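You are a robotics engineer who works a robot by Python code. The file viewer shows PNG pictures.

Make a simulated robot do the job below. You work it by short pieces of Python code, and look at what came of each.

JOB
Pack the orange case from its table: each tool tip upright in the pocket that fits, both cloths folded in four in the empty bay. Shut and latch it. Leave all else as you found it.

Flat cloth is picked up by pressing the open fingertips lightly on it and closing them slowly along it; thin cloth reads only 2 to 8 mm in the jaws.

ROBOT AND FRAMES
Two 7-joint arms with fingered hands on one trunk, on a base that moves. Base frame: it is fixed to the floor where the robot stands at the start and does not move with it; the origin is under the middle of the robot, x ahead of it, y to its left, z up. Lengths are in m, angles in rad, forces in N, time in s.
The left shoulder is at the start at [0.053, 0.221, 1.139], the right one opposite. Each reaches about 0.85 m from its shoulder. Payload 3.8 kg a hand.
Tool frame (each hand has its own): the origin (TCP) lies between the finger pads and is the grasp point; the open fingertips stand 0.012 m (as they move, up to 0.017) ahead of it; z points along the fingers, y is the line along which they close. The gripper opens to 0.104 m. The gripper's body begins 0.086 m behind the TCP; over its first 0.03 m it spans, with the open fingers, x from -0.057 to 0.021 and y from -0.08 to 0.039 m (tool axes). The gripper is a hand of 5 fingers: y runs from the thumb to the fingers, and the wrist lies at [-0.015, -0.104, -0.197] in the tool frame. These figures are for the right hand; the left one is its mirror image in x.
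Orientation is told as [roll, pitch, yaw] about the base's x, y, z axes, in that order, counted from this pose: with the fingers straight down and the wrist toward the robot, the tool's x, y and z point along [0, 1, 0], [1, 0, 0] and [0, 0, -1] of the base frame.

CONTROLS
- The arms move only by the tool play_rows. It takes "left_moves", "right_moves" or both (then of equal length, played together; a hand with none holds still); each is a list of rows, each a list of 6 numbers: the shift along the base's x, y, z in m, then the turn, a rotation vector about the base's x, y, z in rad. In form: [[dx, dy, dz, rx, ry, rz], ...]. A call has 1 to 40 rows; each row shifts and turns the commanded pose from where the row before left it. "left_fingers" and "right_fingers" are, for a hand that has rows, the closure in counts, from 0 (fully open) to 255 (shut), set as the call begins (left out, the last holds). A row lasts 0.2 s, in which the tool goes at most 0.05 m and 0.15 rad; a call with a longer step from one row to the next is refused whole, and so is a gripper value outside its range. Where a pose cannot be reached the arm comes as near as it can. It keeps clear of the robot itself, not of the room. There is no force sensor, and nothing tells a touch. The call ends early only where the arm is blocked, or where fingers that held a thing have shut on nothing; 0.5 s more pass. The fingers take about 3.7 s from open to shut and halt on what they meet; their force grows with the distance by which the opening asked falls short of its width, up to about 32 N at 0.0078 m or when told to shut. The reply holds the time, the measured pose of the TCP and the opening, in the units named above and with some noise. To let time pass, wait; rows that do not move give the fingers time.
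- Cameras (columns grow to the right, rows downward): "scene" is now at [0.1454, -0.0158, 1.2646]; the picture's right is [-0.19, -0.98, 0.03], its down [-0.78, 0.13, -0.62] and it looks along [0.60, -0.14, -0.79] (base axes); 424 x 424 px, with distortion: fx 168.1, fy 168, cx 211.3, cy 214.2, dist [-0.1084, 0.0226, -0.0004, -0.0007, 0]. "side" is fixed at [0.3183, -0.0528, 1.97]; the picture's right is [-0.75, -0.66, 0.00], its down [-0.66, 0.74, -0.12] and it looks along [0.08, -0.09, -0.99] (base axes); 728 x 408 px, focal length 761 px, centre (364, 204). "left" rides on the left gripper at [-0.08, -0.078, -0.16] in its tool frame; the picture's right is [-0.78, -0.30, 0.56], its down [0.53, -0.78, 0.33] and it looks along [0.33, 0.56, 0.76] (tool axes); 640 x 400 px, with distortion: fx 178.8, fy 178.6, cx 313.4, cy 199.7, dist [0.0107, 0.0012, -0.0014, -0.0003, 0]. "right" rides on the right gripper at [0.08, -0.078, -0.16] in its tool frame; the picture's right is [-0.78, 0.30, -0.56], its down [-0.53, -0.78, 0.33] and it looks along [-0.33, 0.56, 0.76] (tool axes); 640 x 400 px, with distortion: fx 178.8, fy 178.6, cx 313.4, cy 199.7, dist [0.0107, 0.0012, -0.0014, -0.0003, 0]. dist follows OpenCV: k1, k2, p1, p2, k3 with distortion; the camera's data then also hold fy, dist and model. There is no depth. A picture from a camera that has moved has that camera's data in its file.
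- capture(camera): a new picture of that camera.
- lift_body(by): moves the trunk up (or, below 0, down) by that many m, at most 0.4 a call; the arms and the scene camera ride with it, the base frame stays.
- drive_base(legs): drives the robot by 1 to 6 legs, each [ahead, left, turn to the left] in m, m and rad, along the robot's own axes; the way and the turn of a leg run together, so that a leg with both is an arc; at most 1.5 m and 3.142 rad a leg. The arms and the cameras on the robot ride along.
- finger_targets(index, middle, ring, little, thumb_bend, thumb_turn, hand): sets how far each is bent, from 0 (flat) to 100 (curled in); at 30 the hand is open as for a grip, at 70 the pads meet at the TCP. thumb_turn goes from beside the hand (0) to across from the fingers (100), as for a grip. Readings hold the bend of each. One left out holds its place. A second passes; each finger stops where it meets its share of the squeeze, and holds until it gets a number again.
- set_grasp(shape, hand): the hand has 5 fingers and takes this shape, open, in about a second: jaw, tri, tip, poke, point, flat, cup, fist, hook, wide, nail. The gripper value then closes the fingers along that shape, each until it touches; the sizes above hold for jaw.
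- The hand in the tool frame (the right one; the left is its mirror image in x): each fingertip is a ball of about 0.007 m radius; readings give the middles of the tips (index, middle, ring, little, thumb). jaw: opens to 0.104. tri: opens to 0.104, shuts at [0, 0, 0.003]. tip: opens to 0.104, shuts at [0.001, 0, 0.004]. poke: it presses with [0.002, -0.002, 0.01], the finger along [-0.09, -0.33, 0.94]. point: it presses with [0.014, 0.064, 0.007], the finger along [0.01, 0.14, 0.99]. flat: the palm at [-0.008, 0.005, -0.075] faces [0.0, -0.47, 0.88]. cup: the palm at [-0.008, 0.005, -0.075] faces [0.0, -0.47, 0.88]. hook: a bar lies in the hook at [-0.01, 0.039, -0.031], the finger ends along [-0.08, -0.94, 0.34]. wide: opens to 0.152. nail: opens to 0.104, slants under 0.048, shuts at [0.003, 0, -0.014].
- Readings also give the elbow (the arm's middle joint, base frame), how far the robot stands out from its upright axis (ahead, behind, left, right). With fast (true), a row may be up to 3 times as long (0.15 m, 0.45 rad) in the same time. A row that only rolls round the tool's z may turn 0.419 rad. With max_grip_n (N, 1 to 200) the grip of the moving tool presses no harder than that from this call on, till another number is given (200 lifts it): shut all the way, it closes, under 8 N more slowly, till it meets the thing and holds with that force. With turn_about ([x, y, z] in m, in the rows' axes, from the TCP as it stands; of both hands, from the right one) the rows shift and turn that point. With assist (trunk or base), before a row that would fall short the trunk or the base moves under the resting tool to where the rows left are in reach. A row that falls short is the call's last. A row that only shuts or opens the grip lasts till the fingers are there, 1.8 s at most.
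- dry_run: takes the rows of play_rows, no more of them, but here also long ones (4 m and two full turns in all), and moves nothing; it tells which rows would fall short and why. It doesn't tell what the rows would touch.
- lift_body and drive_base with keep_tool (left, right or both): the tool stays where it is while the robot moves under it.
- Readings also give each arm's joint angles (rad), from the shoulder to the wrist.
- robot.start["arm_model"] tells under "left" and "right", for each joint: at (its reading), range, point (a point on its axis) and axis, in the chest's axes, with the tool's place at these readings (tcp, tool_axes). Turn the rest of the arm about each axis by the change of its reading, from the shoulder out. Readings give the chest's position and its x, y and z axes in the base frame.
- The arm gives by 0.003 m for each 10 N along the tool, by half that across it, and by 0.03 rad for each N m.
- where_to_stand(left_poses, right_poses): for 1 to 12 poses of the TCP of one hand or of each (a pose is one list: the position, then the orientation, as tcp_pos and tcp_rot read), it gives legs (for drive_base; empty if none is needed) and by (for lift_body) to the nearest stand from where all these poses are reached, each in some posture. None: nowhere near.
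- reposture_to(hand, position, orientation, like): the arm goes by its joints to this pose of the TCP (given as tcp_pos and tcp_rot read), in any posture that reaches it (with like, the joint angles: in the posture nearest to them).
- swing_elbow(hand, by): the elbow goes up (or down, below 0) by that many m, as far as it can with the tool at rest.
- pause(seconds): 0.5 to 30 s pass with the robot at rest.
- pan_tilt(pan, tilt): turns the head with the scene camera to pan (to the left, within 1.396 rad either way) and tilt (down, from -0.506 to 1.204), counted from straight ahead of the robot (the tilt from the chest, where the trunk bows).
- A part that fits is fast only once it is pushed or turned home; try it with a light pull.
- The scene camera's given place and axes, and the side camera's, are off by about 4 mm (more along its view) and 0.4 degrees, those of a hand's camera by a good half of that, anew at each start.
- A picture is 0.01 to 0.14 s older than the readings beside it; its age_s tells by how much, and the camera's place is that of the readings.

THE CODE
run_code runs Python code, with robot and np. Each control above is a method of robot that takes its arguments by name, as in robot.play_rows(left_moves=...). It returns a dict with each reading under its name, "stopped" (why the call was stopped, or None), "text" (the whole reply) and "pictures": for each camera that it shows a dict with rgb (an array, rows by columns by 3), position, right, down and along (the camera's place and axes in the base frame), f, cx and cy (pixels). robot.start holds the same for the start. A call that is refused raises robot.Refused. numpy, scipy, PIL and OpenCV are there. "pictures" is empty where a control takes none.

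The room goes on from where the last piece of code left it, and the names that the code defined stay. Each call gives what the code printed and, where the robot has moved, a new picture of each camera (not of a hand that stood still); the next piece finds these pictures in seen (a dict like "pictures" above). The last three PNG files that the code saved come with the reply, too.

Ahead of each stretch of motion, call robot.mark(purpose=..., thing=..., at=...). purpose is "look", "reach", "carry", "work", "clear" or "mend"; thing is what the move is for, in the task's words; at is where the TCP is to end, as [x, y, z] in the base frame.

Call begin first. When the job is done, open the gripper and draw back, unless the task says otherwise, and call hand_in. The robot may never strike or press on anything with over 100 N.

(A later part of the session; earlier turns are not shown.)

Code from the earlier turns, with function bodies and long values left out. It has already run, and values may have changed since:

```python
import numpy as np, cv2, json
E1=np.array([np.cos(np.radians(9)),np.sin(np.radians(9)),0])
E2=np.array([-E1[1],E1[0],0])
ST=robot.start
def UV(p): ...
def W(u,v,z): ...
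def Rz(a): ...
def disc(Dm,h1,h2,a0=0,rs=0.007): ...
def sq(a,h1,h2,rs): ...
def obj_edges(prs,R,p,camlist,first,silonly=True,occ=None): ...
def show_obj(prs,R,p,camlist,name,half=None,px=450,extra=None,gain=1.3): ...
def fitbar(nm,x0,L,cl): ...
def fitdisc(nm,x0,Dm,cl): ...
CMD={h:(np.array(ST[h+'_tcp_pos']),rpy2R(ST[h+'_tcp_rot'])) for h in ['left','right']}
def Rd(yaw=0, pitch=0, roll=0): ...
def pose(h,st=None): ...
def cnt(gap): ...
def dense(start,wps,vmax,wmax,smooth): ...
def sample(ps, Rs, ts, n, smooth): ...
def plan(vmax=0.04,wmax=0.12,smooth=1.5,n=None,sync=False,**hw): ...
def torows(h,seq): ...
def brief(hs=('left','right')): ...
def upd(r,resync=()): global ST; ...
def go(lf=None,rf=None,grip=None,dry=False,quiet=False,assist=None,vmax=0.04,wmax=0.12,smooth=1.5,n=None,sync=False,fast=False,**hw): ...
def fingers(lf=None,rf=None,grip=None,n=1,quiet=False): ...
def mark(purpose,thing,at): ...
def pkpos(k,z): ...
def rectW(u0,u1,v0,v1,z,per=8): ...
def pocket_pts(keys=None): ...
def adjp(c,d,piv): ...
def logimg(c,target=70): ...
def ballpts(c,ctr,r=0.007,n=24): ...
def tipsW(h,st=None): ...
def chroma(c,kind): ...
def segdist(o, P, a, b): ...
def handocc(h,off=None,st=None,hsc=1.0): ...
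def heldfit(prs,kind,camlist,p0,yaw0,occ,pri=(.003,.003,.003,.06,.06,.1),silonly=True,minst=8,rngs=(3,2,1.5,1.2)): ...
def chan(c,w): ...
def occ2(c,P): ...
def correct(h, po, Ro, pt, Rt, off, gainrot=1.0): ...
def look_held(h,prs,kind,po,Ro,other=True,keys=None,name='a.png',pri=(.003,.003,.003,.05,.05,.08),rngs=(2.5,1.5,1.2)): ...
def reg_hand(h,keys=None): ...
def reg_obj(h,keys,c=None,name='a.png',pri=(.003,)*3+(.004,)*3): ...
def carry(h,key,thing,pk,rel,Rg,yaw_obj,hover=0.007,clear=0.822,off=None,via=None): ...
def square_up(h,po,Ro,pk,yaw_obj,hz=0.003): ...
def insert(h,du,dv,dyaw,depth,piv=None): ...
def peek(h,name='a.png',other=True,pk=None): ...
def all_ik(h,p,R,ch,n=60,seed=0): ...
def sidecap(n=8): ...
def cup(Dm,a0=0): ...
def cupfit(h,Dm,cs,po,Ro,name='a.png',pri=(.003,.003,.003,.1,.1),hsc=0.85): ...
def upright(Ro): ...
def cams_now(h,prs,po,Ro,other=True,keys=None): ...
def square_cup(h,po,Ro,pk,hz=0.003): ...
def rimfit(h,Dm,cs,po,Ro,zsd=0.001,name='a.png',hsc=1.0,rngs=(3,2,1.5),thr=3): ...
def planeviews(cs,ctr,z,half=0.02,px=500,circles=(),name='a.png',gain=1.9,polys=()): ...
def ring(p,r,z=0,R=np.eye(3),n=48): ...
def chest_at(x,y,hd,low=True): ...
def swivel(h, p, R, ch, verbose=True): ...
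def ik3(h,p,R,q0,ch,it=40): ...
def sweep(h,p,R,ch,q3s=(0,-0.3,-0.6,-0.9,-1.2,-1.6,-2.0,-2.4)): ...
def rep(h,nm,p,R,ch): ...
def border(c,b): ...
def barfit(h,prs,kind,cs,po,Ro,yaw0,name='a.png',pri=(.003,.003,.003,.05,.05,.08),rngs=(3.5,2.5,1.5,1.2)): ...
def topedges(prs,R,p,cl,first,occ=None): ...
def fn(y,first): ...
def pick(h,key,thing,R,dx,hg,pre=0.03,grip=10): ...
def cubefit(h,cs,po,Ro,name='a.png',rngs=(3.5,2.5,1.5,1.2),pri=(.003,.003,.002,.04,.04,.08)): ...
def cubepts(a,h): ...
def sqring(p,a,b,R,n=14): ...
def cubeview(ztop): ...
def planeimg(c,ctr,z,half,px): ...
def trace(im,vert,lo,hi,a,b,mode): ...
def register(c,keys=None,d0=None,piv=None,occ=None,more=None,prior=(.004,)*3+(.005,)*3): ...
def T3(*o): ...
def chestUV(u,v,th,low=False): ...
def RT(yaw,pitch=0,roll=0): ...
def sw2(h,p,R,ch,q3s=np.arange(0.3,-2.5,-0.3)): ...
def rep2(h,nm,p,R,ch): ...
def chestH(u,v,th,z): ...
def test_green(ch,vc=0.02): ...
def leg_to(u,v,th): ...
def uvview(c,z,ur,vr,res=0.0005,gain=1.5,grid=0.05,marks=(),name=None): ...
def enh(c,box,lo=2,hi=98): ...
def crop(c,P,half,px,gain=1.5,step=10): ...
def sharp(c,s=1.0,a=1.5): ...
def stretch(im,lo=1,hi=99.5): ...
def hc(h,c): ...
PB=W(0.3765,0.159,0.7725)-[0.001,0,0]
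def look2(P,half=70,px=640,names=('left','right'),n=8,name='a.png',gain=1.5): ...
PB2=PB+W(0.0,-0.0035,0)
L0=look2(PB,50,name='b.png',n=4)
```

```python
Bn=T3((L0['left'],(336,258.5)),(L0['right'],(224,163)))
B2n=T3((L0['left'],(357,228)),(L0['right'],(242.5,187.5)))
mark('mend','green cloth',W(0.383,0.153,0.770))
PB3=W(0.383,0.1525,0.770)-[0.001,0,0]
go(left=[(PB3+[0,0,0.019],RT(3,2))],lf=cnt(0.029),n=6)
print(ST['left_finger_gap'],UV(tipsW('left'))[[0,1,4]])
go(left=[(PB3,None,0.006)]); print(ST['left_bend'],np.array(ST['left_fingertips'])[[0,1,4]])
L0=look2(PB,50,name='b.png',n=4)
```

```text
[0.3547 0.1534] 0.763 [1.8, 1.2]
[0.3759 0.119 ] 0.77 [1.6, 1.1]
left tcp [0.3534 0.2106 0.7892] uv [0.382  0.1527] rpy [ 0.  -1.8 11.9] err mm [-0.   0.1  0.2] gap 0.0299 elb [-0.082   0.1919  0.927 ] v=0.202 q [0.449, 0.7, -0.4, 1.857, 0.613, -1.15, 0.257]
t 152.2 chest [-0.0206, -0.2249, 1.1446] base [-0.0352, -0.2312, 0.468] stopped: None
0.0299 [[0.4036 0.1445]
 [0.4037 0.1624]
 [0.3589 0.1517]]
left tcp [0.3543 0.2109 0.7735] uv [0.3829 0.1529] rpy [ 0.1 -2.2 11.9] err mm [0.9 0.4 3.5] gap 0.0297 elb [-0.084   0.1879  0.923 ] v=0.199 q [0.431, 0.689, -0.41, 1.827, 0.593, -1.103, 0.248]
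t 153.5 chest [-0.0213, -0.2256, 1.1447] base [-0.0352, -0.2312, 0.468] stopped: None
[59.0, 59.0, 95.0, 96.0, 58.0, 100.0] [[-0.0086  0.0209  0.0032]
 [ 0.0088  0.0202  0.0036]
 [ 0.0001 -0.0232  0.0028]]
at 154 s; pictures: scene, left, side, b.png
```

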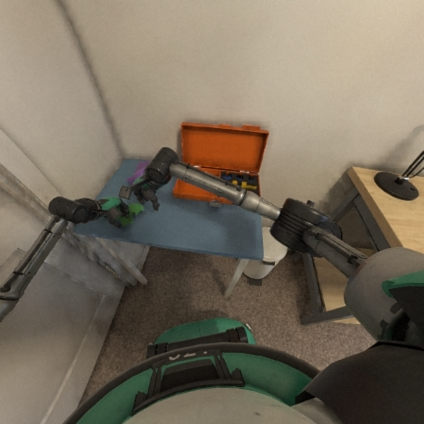

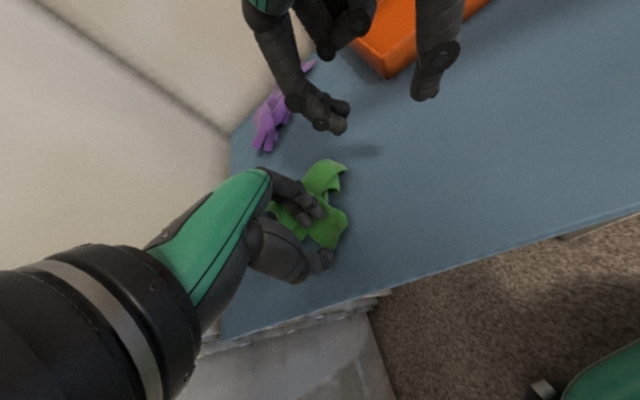

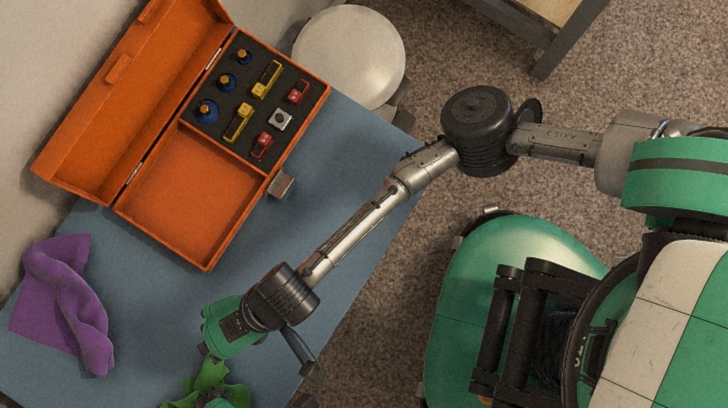

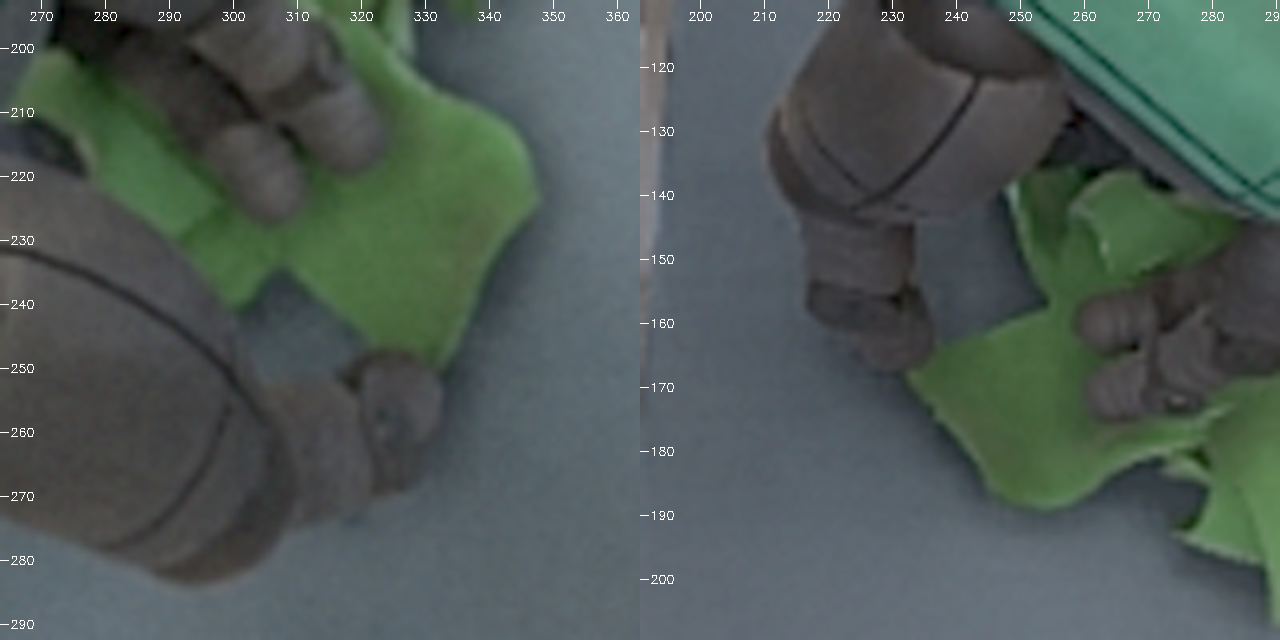

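```python
mark('work','green cloth',PB3)
fingers(lf=cnt(0.014))
L0=look2(PB,50,name='b.png',n=3)
```

```text
left gap 0.0092 bend [70.0, 71.0, 99.0, 100.0, 69.0, 100.0] tips [[-0.0073, 0.0076, 0.0022], [0.009, 0.0064, 0.0011], [0.0242, -0.0076, -0.0606], [0.036, -0.0075, -0.066], [-0.0006, 0.0012, -0.0019]] err [-0.   0.3  1. ] t 154.8 None
at 156 s; pictures: scene, left, side, b.png
```

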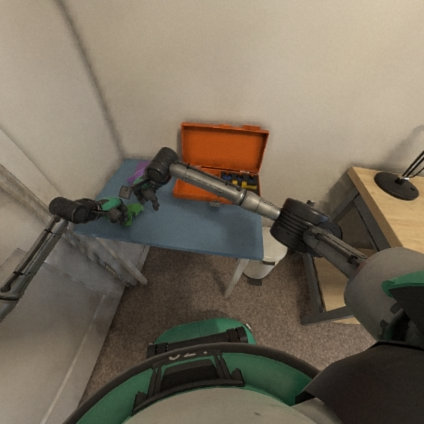

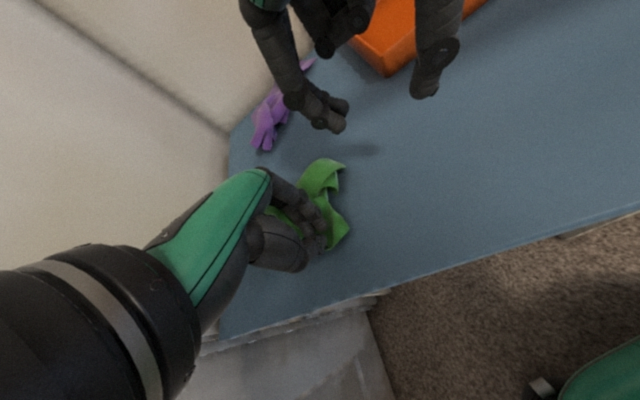

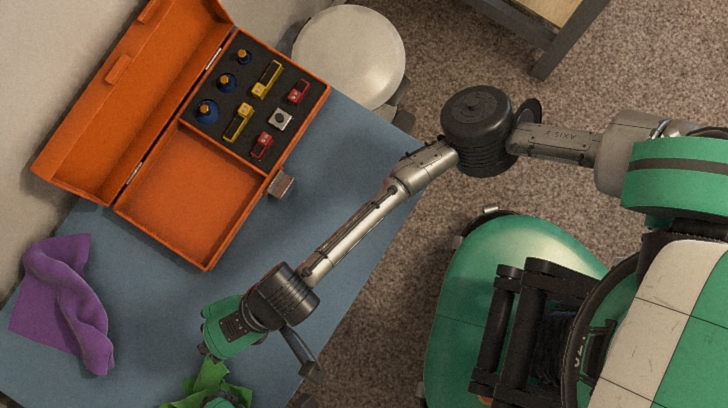

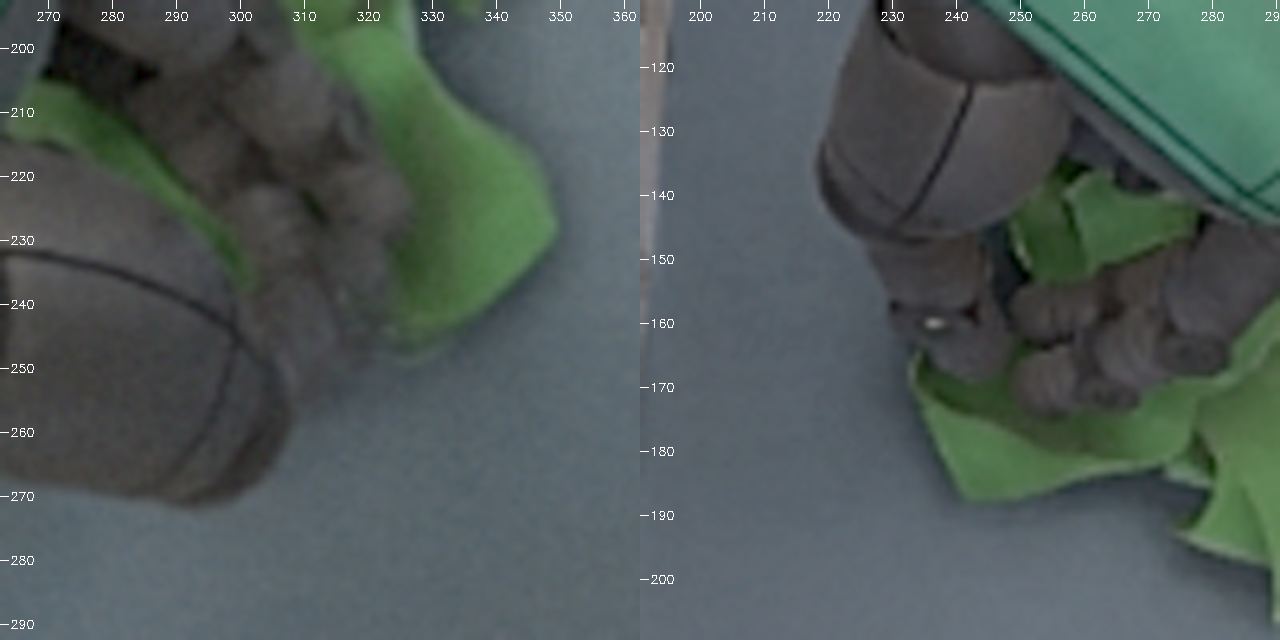

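```python
r=robot.capture(camera='left'); print({k:r[k] for k in r if k.startswith('left_') or k=='time_s'})
L0=look2(PB,36,name='b.png',n=6)
```

```text
{}
at 156 s; pictures: b.png
```

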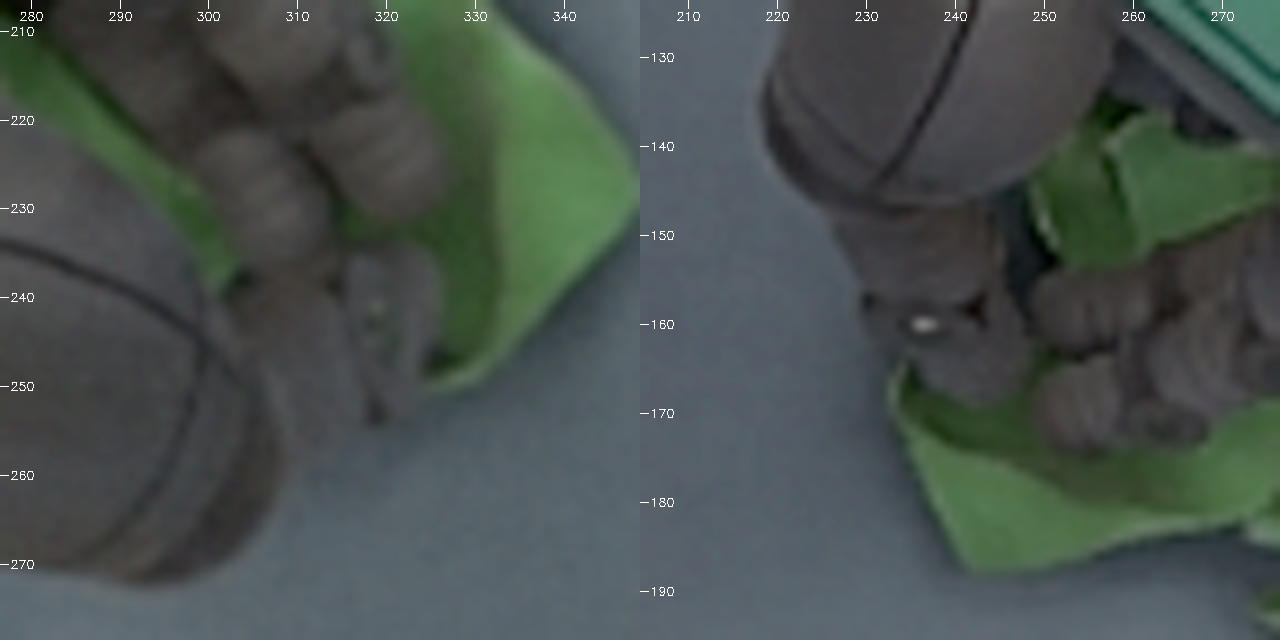

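```python
mark('mend','green cloth',PB3+[0,0,0.018])
go(left=[(PB3+[0,0,0.012],None,0.008),(PB3+W(-0.012,0,0.02),None,0.008)],lf=cnt(0.026))
L0=look2(PB,50,name='b.png',n=4); print(UV(tipsW('left'))[[0,1,4]])
```

```text
left tcp [0.3423 0.2084 0.79  ] uv [0.3707 0.1523] rpy [ 0.  -1.9 11.9] err mm [ 0.7 -0.3  0. ] gap 0.0249 elb [-0.094   0.194   0.9281] v=0.206 q [0.408, 0.726, -0.38, 1.901, 0.618, -1.148, 0.269]
t 157.0 chest [-0.0206, -0.225, 1.1447] base [-0.0352, -0.2312, 0.468] stopped: None
[[0.3916 0.1439]
 [0.3898 0.1628]
 [0.3498 0.1518]]
at 157 s; pictures: scene, left, side, b.png
```

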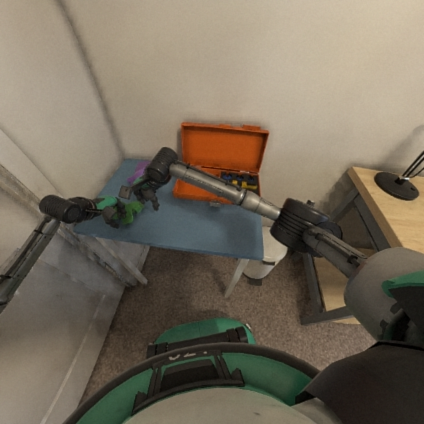

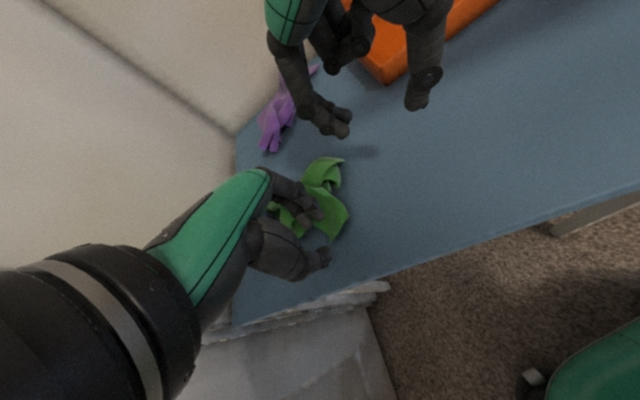

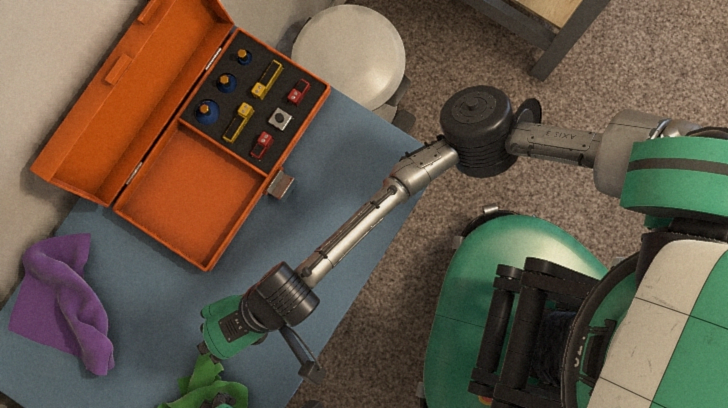

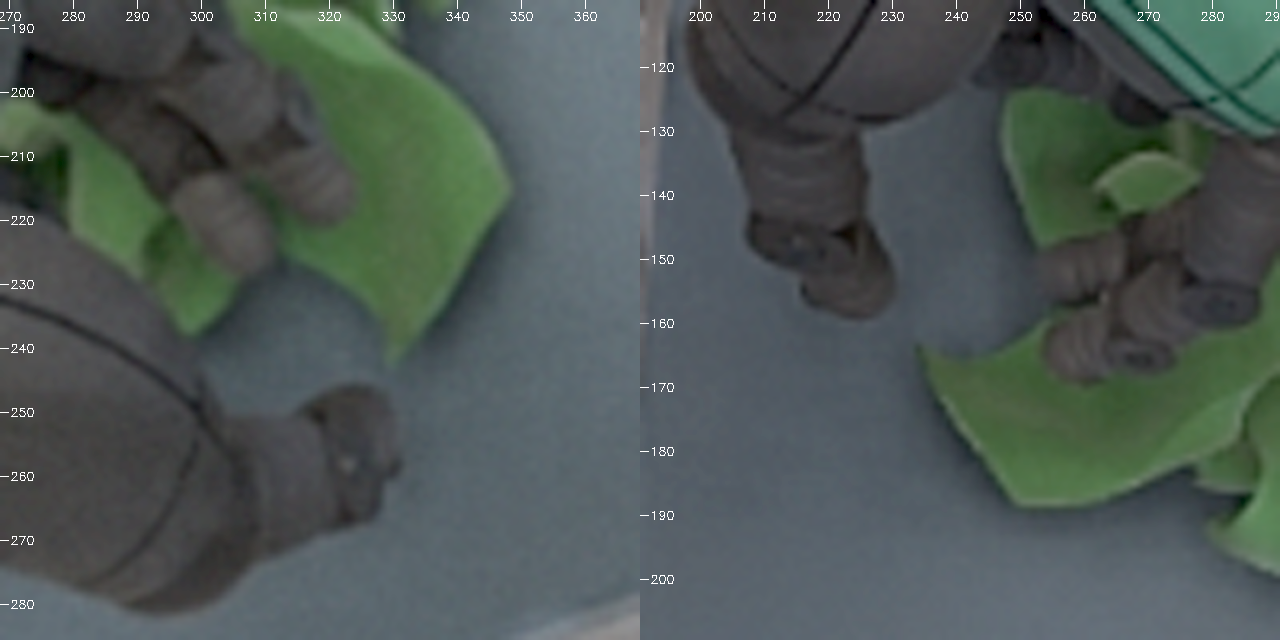

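```python
L0=look2(W(0.375,0.15,0.77),32,name='b.png',n=8)
Bn=T3((L0['left'],(330,243.5)),(L0['right'],(234,163)))
B2n=T3((L0['left'],(348.5,215)),(L0['right'],(249.5,188.5)))
```

```text
[0.3654 0.1527] 0.769 [1.9, 1.3]
[0.3849 0.119 ] 0.77 [1.1, 0.7]
at 157 s; pictures: b.png
```

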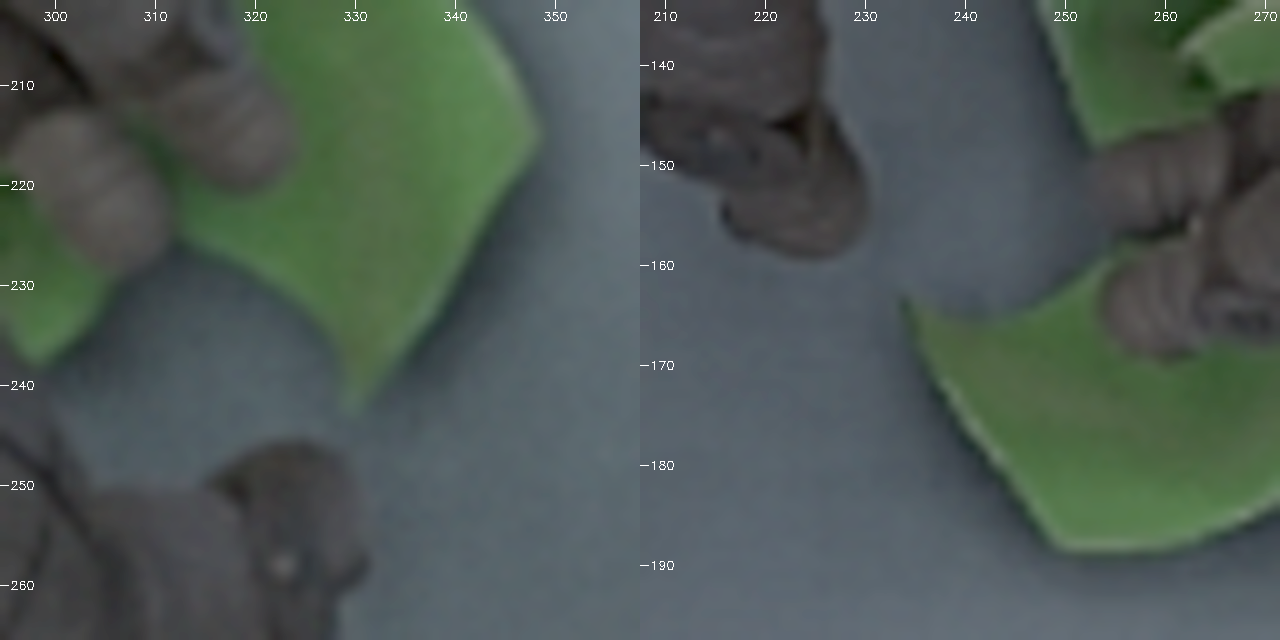

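```python
PB4=W(0.3675,0.152,0.7705)-[0.001,0,0]
mark('reach','green cloth',PB4)
go(left=[(PB4+[0,0,0.014],RT(-18,2)),(PB4,None,0.006)]); print(ST['left_bend'],np.array(ST['left_fingertips'])[[0,1,4]])
L0=look2(W(0.375,0.15,0.77),32,name='b.png',n=6)
```

```text
left tcp [0.3386 0.2073 0.7721] uv [0.3669 0.1518] rpy [ 0.  -2.1 -9.1] err mm [ 0.4 -0.3  1.6] gap 0.0251 elb [-0.096   0.207   0.9419] v=0.219 q [0.447, 0.789, -0.414, 1.773, 0.981, -1.033, -0.22]
t 158.6 chest [-0.0208, -0.2251, 1.1448] base [-0.0352, -0.2312, 0.468] stopped: None
[59.0, 60.0, 95.0, 96.0, 60.0, 100.0] [[-0.0094  0.0203  0.0042]
 [ 0.0095  0.0195  0.0042]
 [ 0.0006 -0.021   0.003 ]]
at 159 s; pictures: scene, left, side, b.png
```

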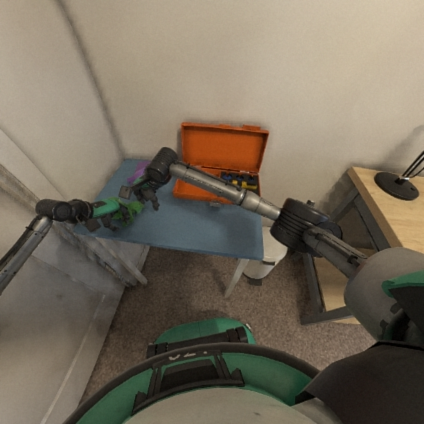

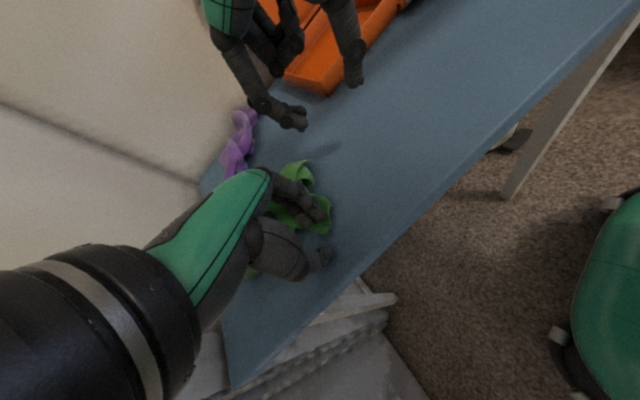

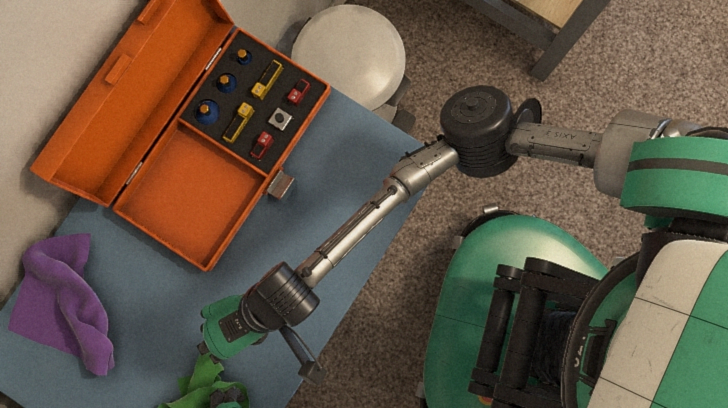

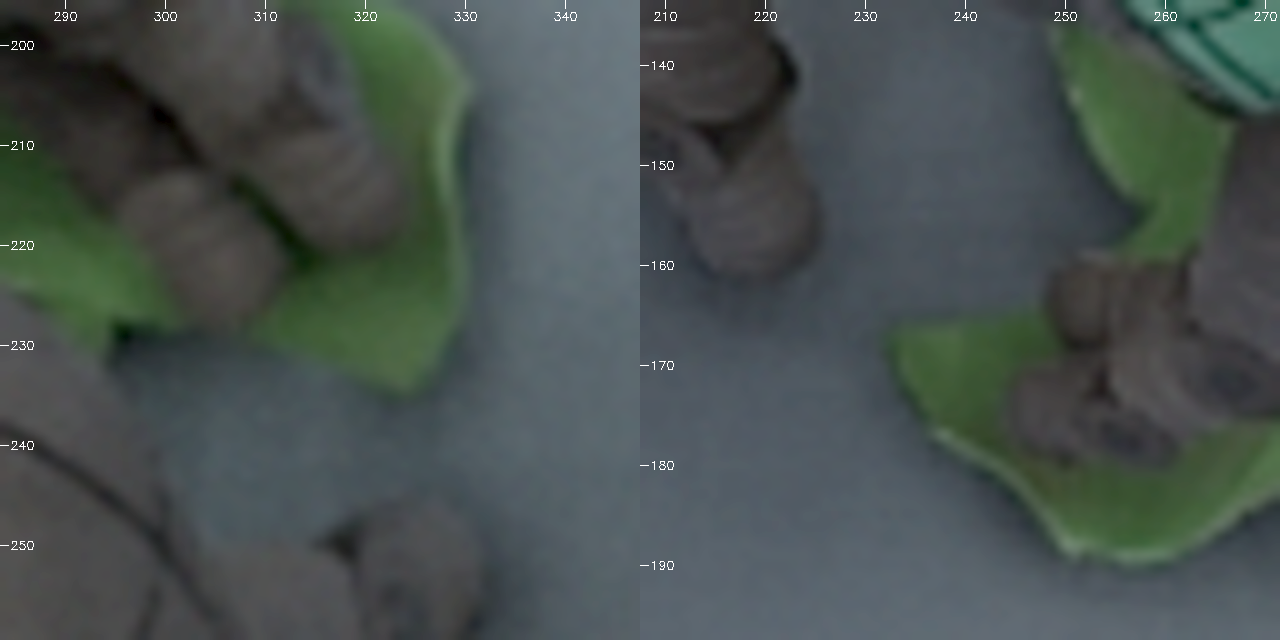

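```python
def dirv(deg): return E1*np.cos(np.radians(deg))+E2*np.sin(np.radians(deg))
F=W(0.386,0.143,0.7705)-[0.001,0,0]
PB5=F-0.02*dirv(30)
mark('mend','green cloth',PB5)
Fn=CMD['left'][0]+0.02*dirv(-18)
go(left=[(CMD['left'][0]+[0,0,0.012],None,0.008),(F-0.02*dirv(6)+[0,0,0.016],RT(6,2)),(PB5+[0,0,0.014],RT(30,2)),(PB5,None,0.006)]); print(ST['left_bend'],np.array(ST['left_fingertips'])[[0,1,4]])
L0=look2(W(0.375,0.14,0.77),32,name='b.png',n=6)
```

```text
left tcp [0.3427 0.1891 0.7722] uv [0.3681 0.1332] rpy [ 0.  -2.2 39. ] err mm [0.4 0.1 1.7] gap 0.0251 elb [-0.0741  0.151   0.894 ] v=0.161 q [0.372, 0.538, -0.442, 1.943, 0.127, -1.372, 0.773]
t 161.5 chest [-0.0211, -0.2254, 1.1448] base [-0.0352, -0.2312, 0.468] stopped: None
[60.0, 60.0, 95.0, 96.0, 60.0, 100.0] [[-0.0094  0.0203  0.0042]
 [ 0.0095  0.0195  0.0042]
 [ 0.0006 -0.021   0.003 ]]
at 162 s; pictures: scene, left, side, b.png
```

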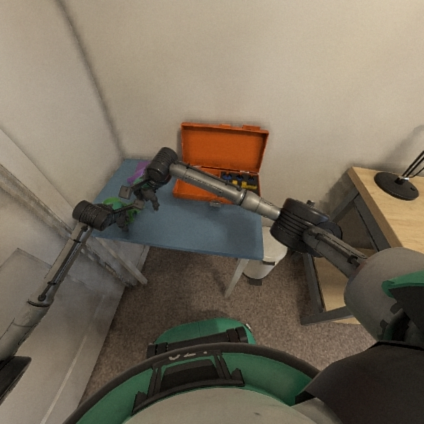

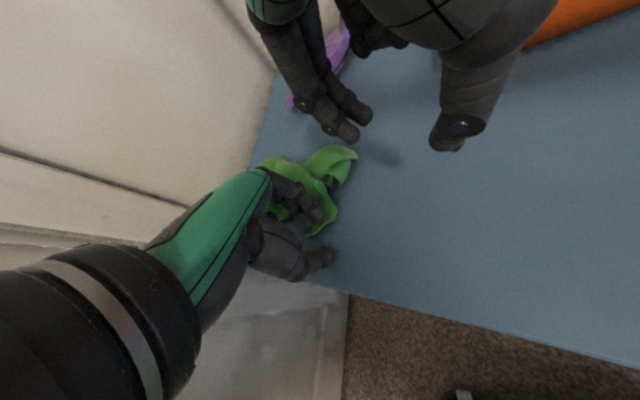

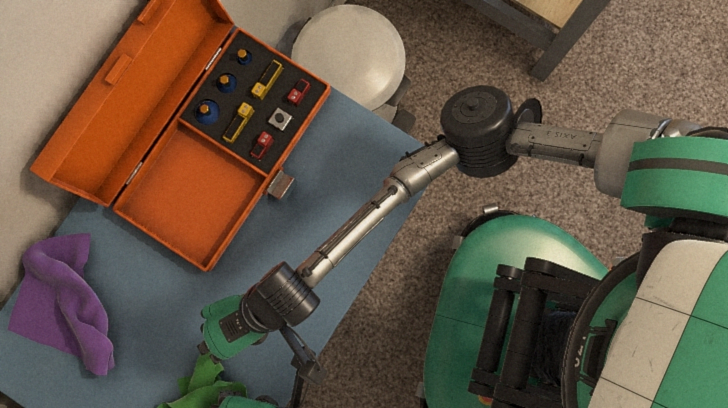

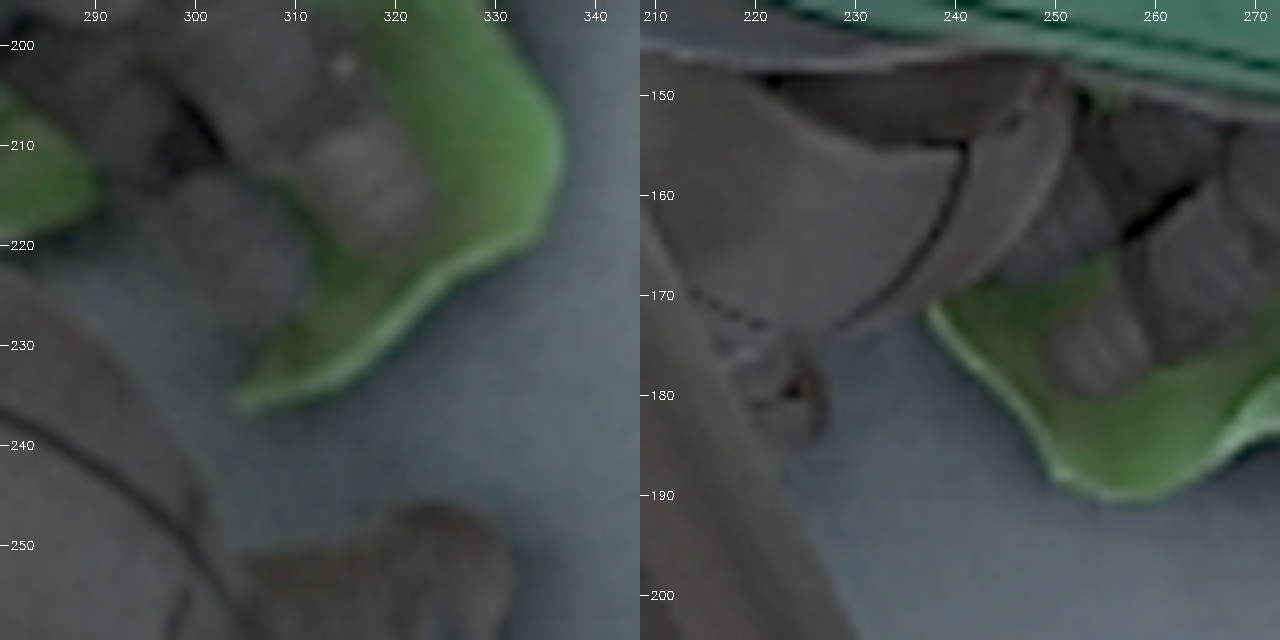

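```python
mark('work','green cloth',PB5)
fingers(lf=255,grip=7)
print(ST['text'][:200])
L0=look2(W(0.37,0.135,0.77),32,name='b.png',n=4)
```

```text
left gap 0.0 bend [71.0, 70.0, 98.0, 100.0, 70.0, 100.0] tips [[-0.0092, -0.0008, 0.0029], [0.0089, 0.0054, 0.0052], [0.0253, -0.0063, -0.0602], [0.0351, -0.0083, -0.0659], [0.0018, -0.0067, 0.0039]] err [ 0.2 -0.1  2.7] t 163.6 None
time_s: 163.6
left_tcp_pos: [0.3425, 0.1889, 0.7732]
left_tcp_rot: [0.001, -0.04, 0.681]
left_finger_gap: 0.0
left_shape: tri
left_bend: [71.0, 70.0, 98.0, 100.0, 70.0, 100.0]
left_fingertips: [[-0.00
at 164 s; pictures: scene, left, side, b.png
```

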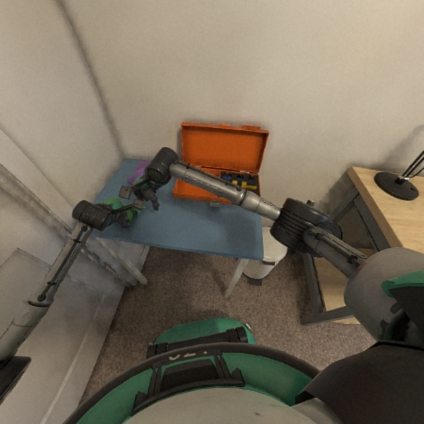

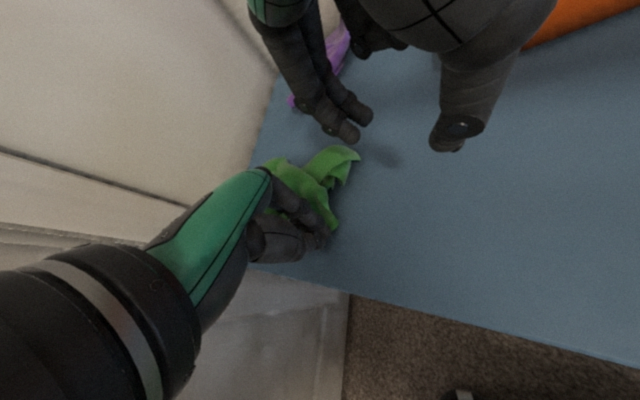

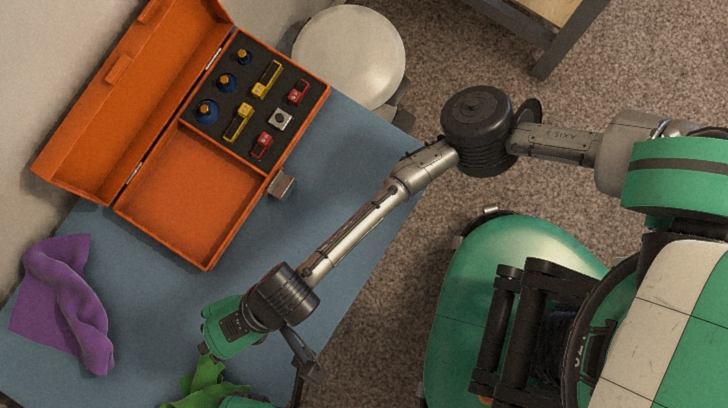

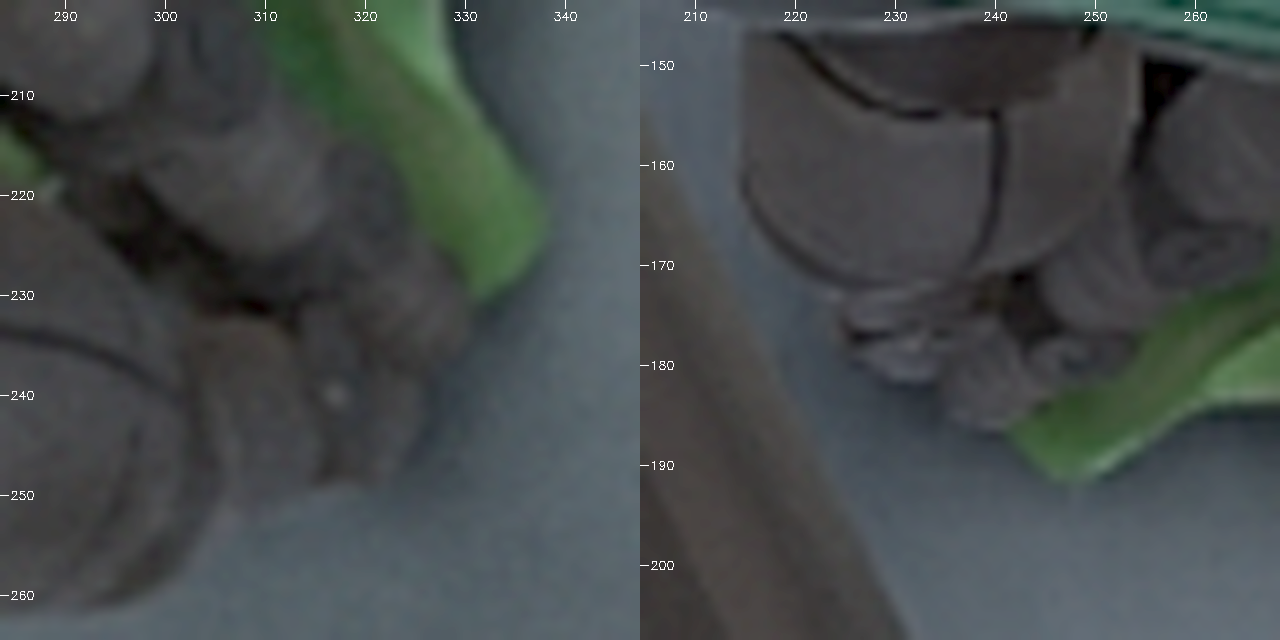

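```python
try:
    go(left=[(PB5+[0,0,0.027],RT(22,2),0.008)])
except RuntimeError as e: print(e)
print(ST['left_bend'],np.array(ST['left_fingertips'])[[0,1,4]])
L0=look2(W(0.375,0.135,0.785),45,name='b.png',n=4)
```

```text
left tcp [0.3425 0.1889 0.798 ] uv [0.3678 0.133 ] rpy [ 0.  -2.  31.1] err mm [ 0.2 -0.1  0.5] gap 0.0 elb [-0.0778  0.1689  0.907 ] v=0.179 q [0.403, 0.607, -0.422, 1.99, 0.278, -1.358, 0.656]
t 165.1 chest [-0.0207, -0.225, 1.1449] base [-0.0352, -0.2312, 0.468] stopped: None
[71.0, 70.0, 100.0, 100.0, 70.0, 100.0] [[-0.0092 -0.0008  0.0029]
 [ 0.0089  0.0054  0.0052]
 [ 0.0012 -0.0049  0.0037]]
at 165 s; pictures: scene, left, side, b.png
```

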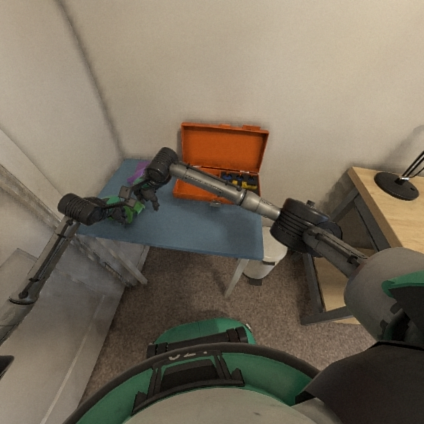

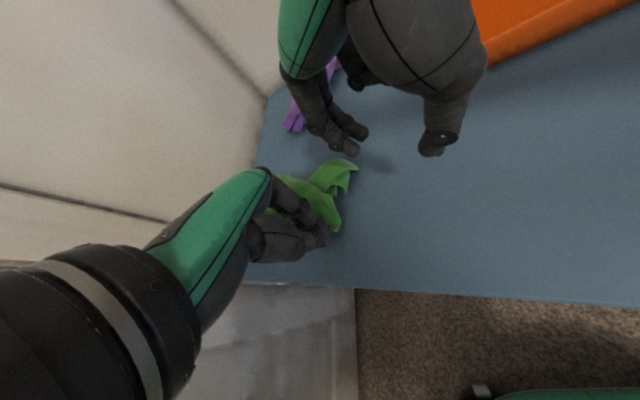

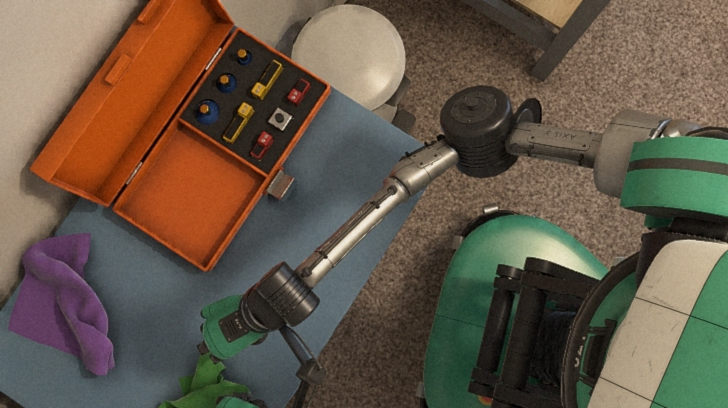

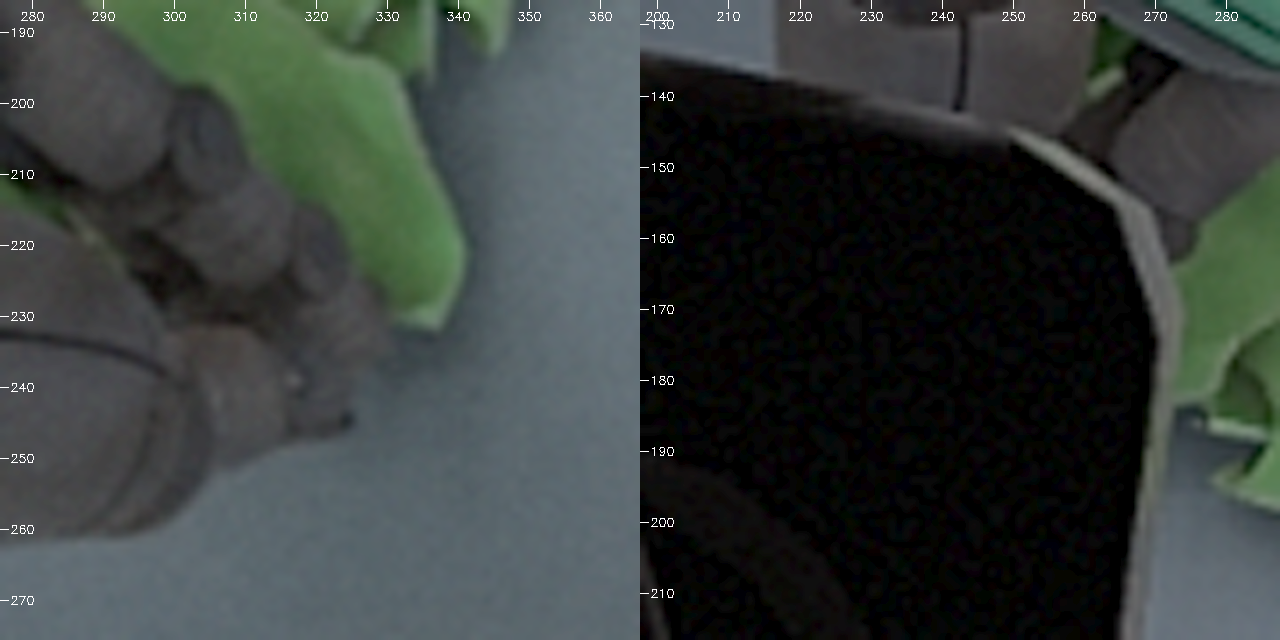

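```python
print(pose('right')[0]-CMD['right'][0])
PLh=W(0.385,0.14,0.87)
mark('work','green cloth',PLh)
try:
    go(right=[(W(0.43,-0.035,0.845),RT(55))],left=[(CMD['left'][0],RT(8,2)),(PLh,RT(-5,5),0.015)])
except RuntimeError as e: print(e)
print(ST['left_bend'],np.array(ST['left_fingertips'])[[0,1,4]])
L0=look2(W(0.41,0.15,0.81),75,name='b.png',n=4)
```

```text
[-0.0005 -0.0004  0.0005]
right tcp [0.4296 0.0322 0.8452] uv [ 0.4293 -0.0354] rpy [-0.1 -0.2 64.3] err mm [-0.6 -0.5  0.2] gap 0.044 elb [ 0.3599 -0.39    0.979 ] v=-0.441 q [1.052, 0.428, -1.061, 1.724, 0.728, -1.218, 0.426]
left tcp [0.3592 0.1987 0.8705] uv [0.3859 0.1401] rpy [-0.2 -5.   4. ] err mm [0.8 0.2 0.5] gap 0.0 elb [-0.0731  0.2111  0.9459] v=0.220 q [0.548, 0.75, -0.349, 1.96, 0.792, -1.25, 0.161]
t 167.4 chest [-0.0205, -0.225, 1.1445] base [-0.0352, -0.2312, 0.468] stopped: None
[71.0, 70.0, 100.0, 100.0, 70.0, 100.0] [[-0.0092 -0.0008  0.0029]
 [ 0.0089  0.0054  0.0052]
 [ 0.0012 -0.0049  0.0037]]
at 167 s; pictures: scene, right, left, side, b.png
```

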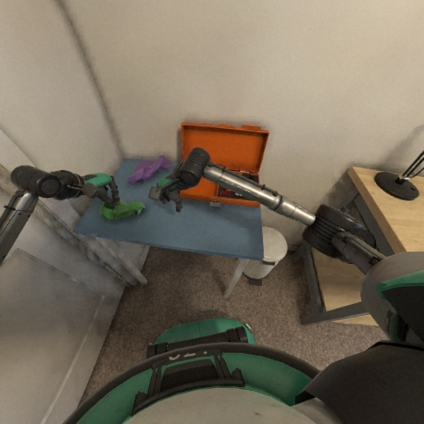

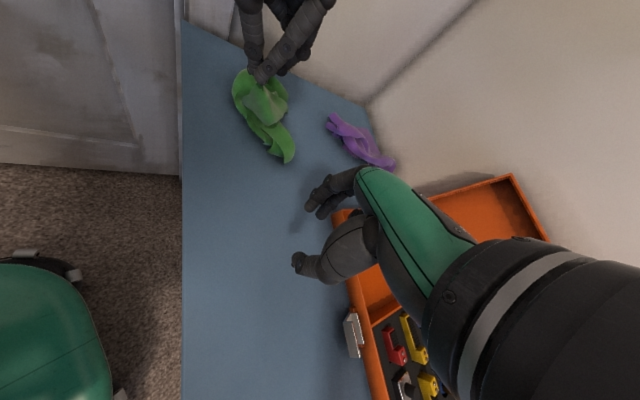

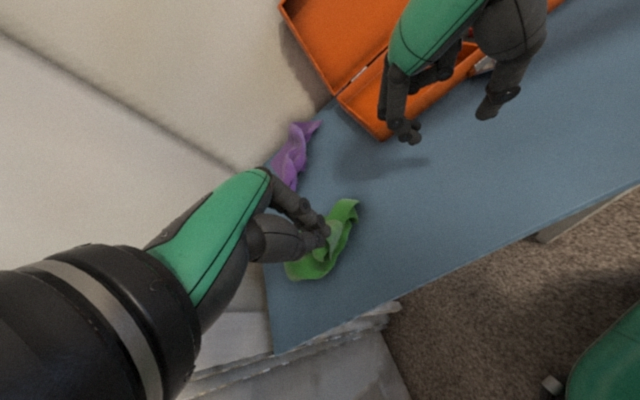

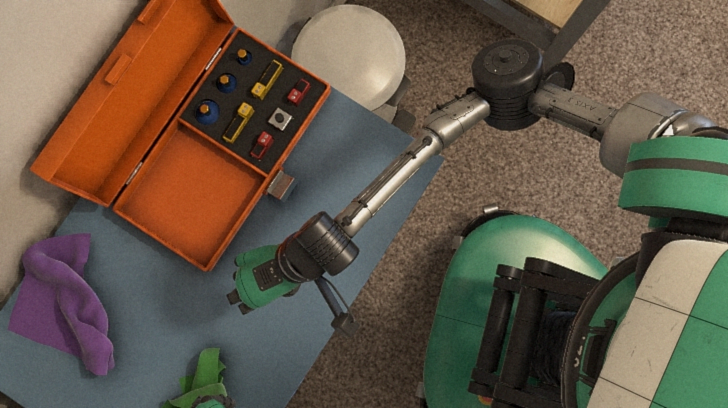

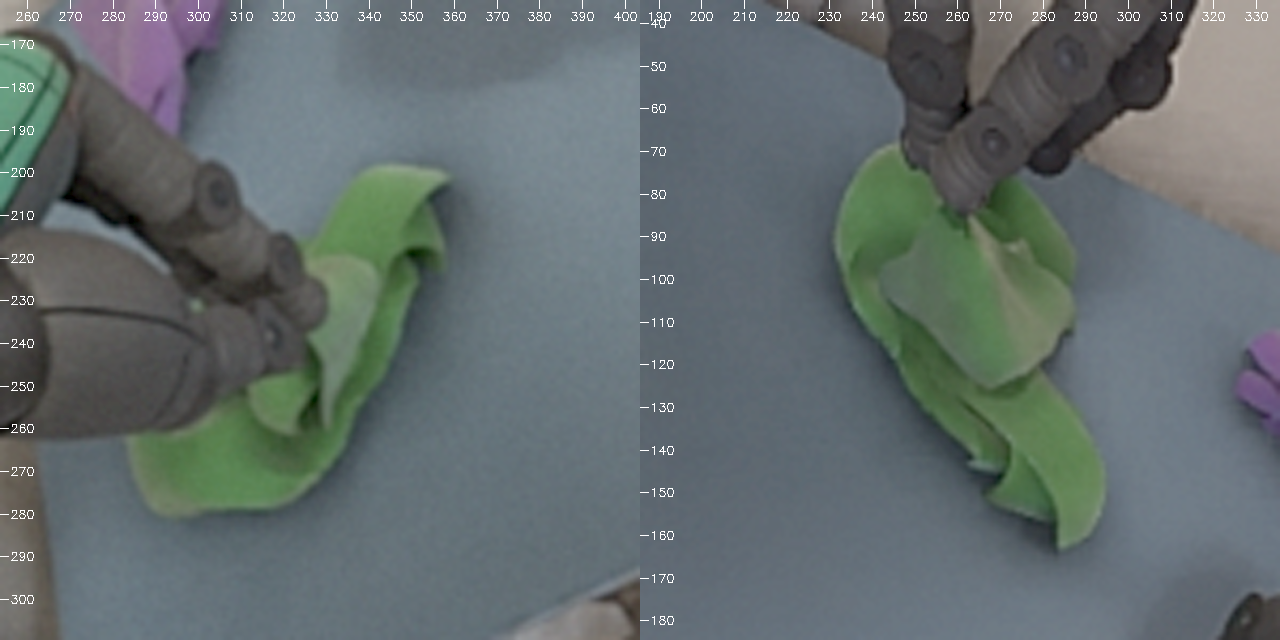

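```python
PLh=W(0.40,0.13,0.98)
mark('work','green cloth',PLh)
kw=dict(left=[(PLh,RT(0,12),0.02)])
go(dry=True,**kw)
go(**kw)
print(ST['left_bend'],np.array(ST['left_fingertips'])[[0,1,4]])
L0=look2(W(0.41,0.15,0.86),100,names=('left','right','scene','side'),name='b.png',n=4,px=560)
```

```text
left rows 8 model err 0.0000 q [ 0.73  0.72 -0.31  2.06  0.76 -1.41  0.31] elbow [-0.0376  0.2214  0.9645] max elbow v 0.225
['every row is in reach']
left tcp [0.3744 0.1909 0.9802] uv [0.3997 0.13  ] rpy [ -0.1 -11.9   9. ] err mm [-0.3 -0.1  0.2] gap 0.0 elb [-0.038   0.2219  0.965 ] v=0.225 q [0.73, 0.719, -0.314, 2.061, 0.763, -1.412, 0.314]
t 169.9 chest [-0.0205, -0.2249, 1.1445] base [-0.0352, -0.2312, 0.468] stopped: None
[71.0, 70.0, 100.0, 100.0, 70.0, 100.0] [[-0.0092 -0.0008  0.0029]
 [ 0.0089  0.0054  0.0052]
 [ 0.0012 -0.0049  0.0037]]
at 170 s; pictures: scene, left, side, b.png
```

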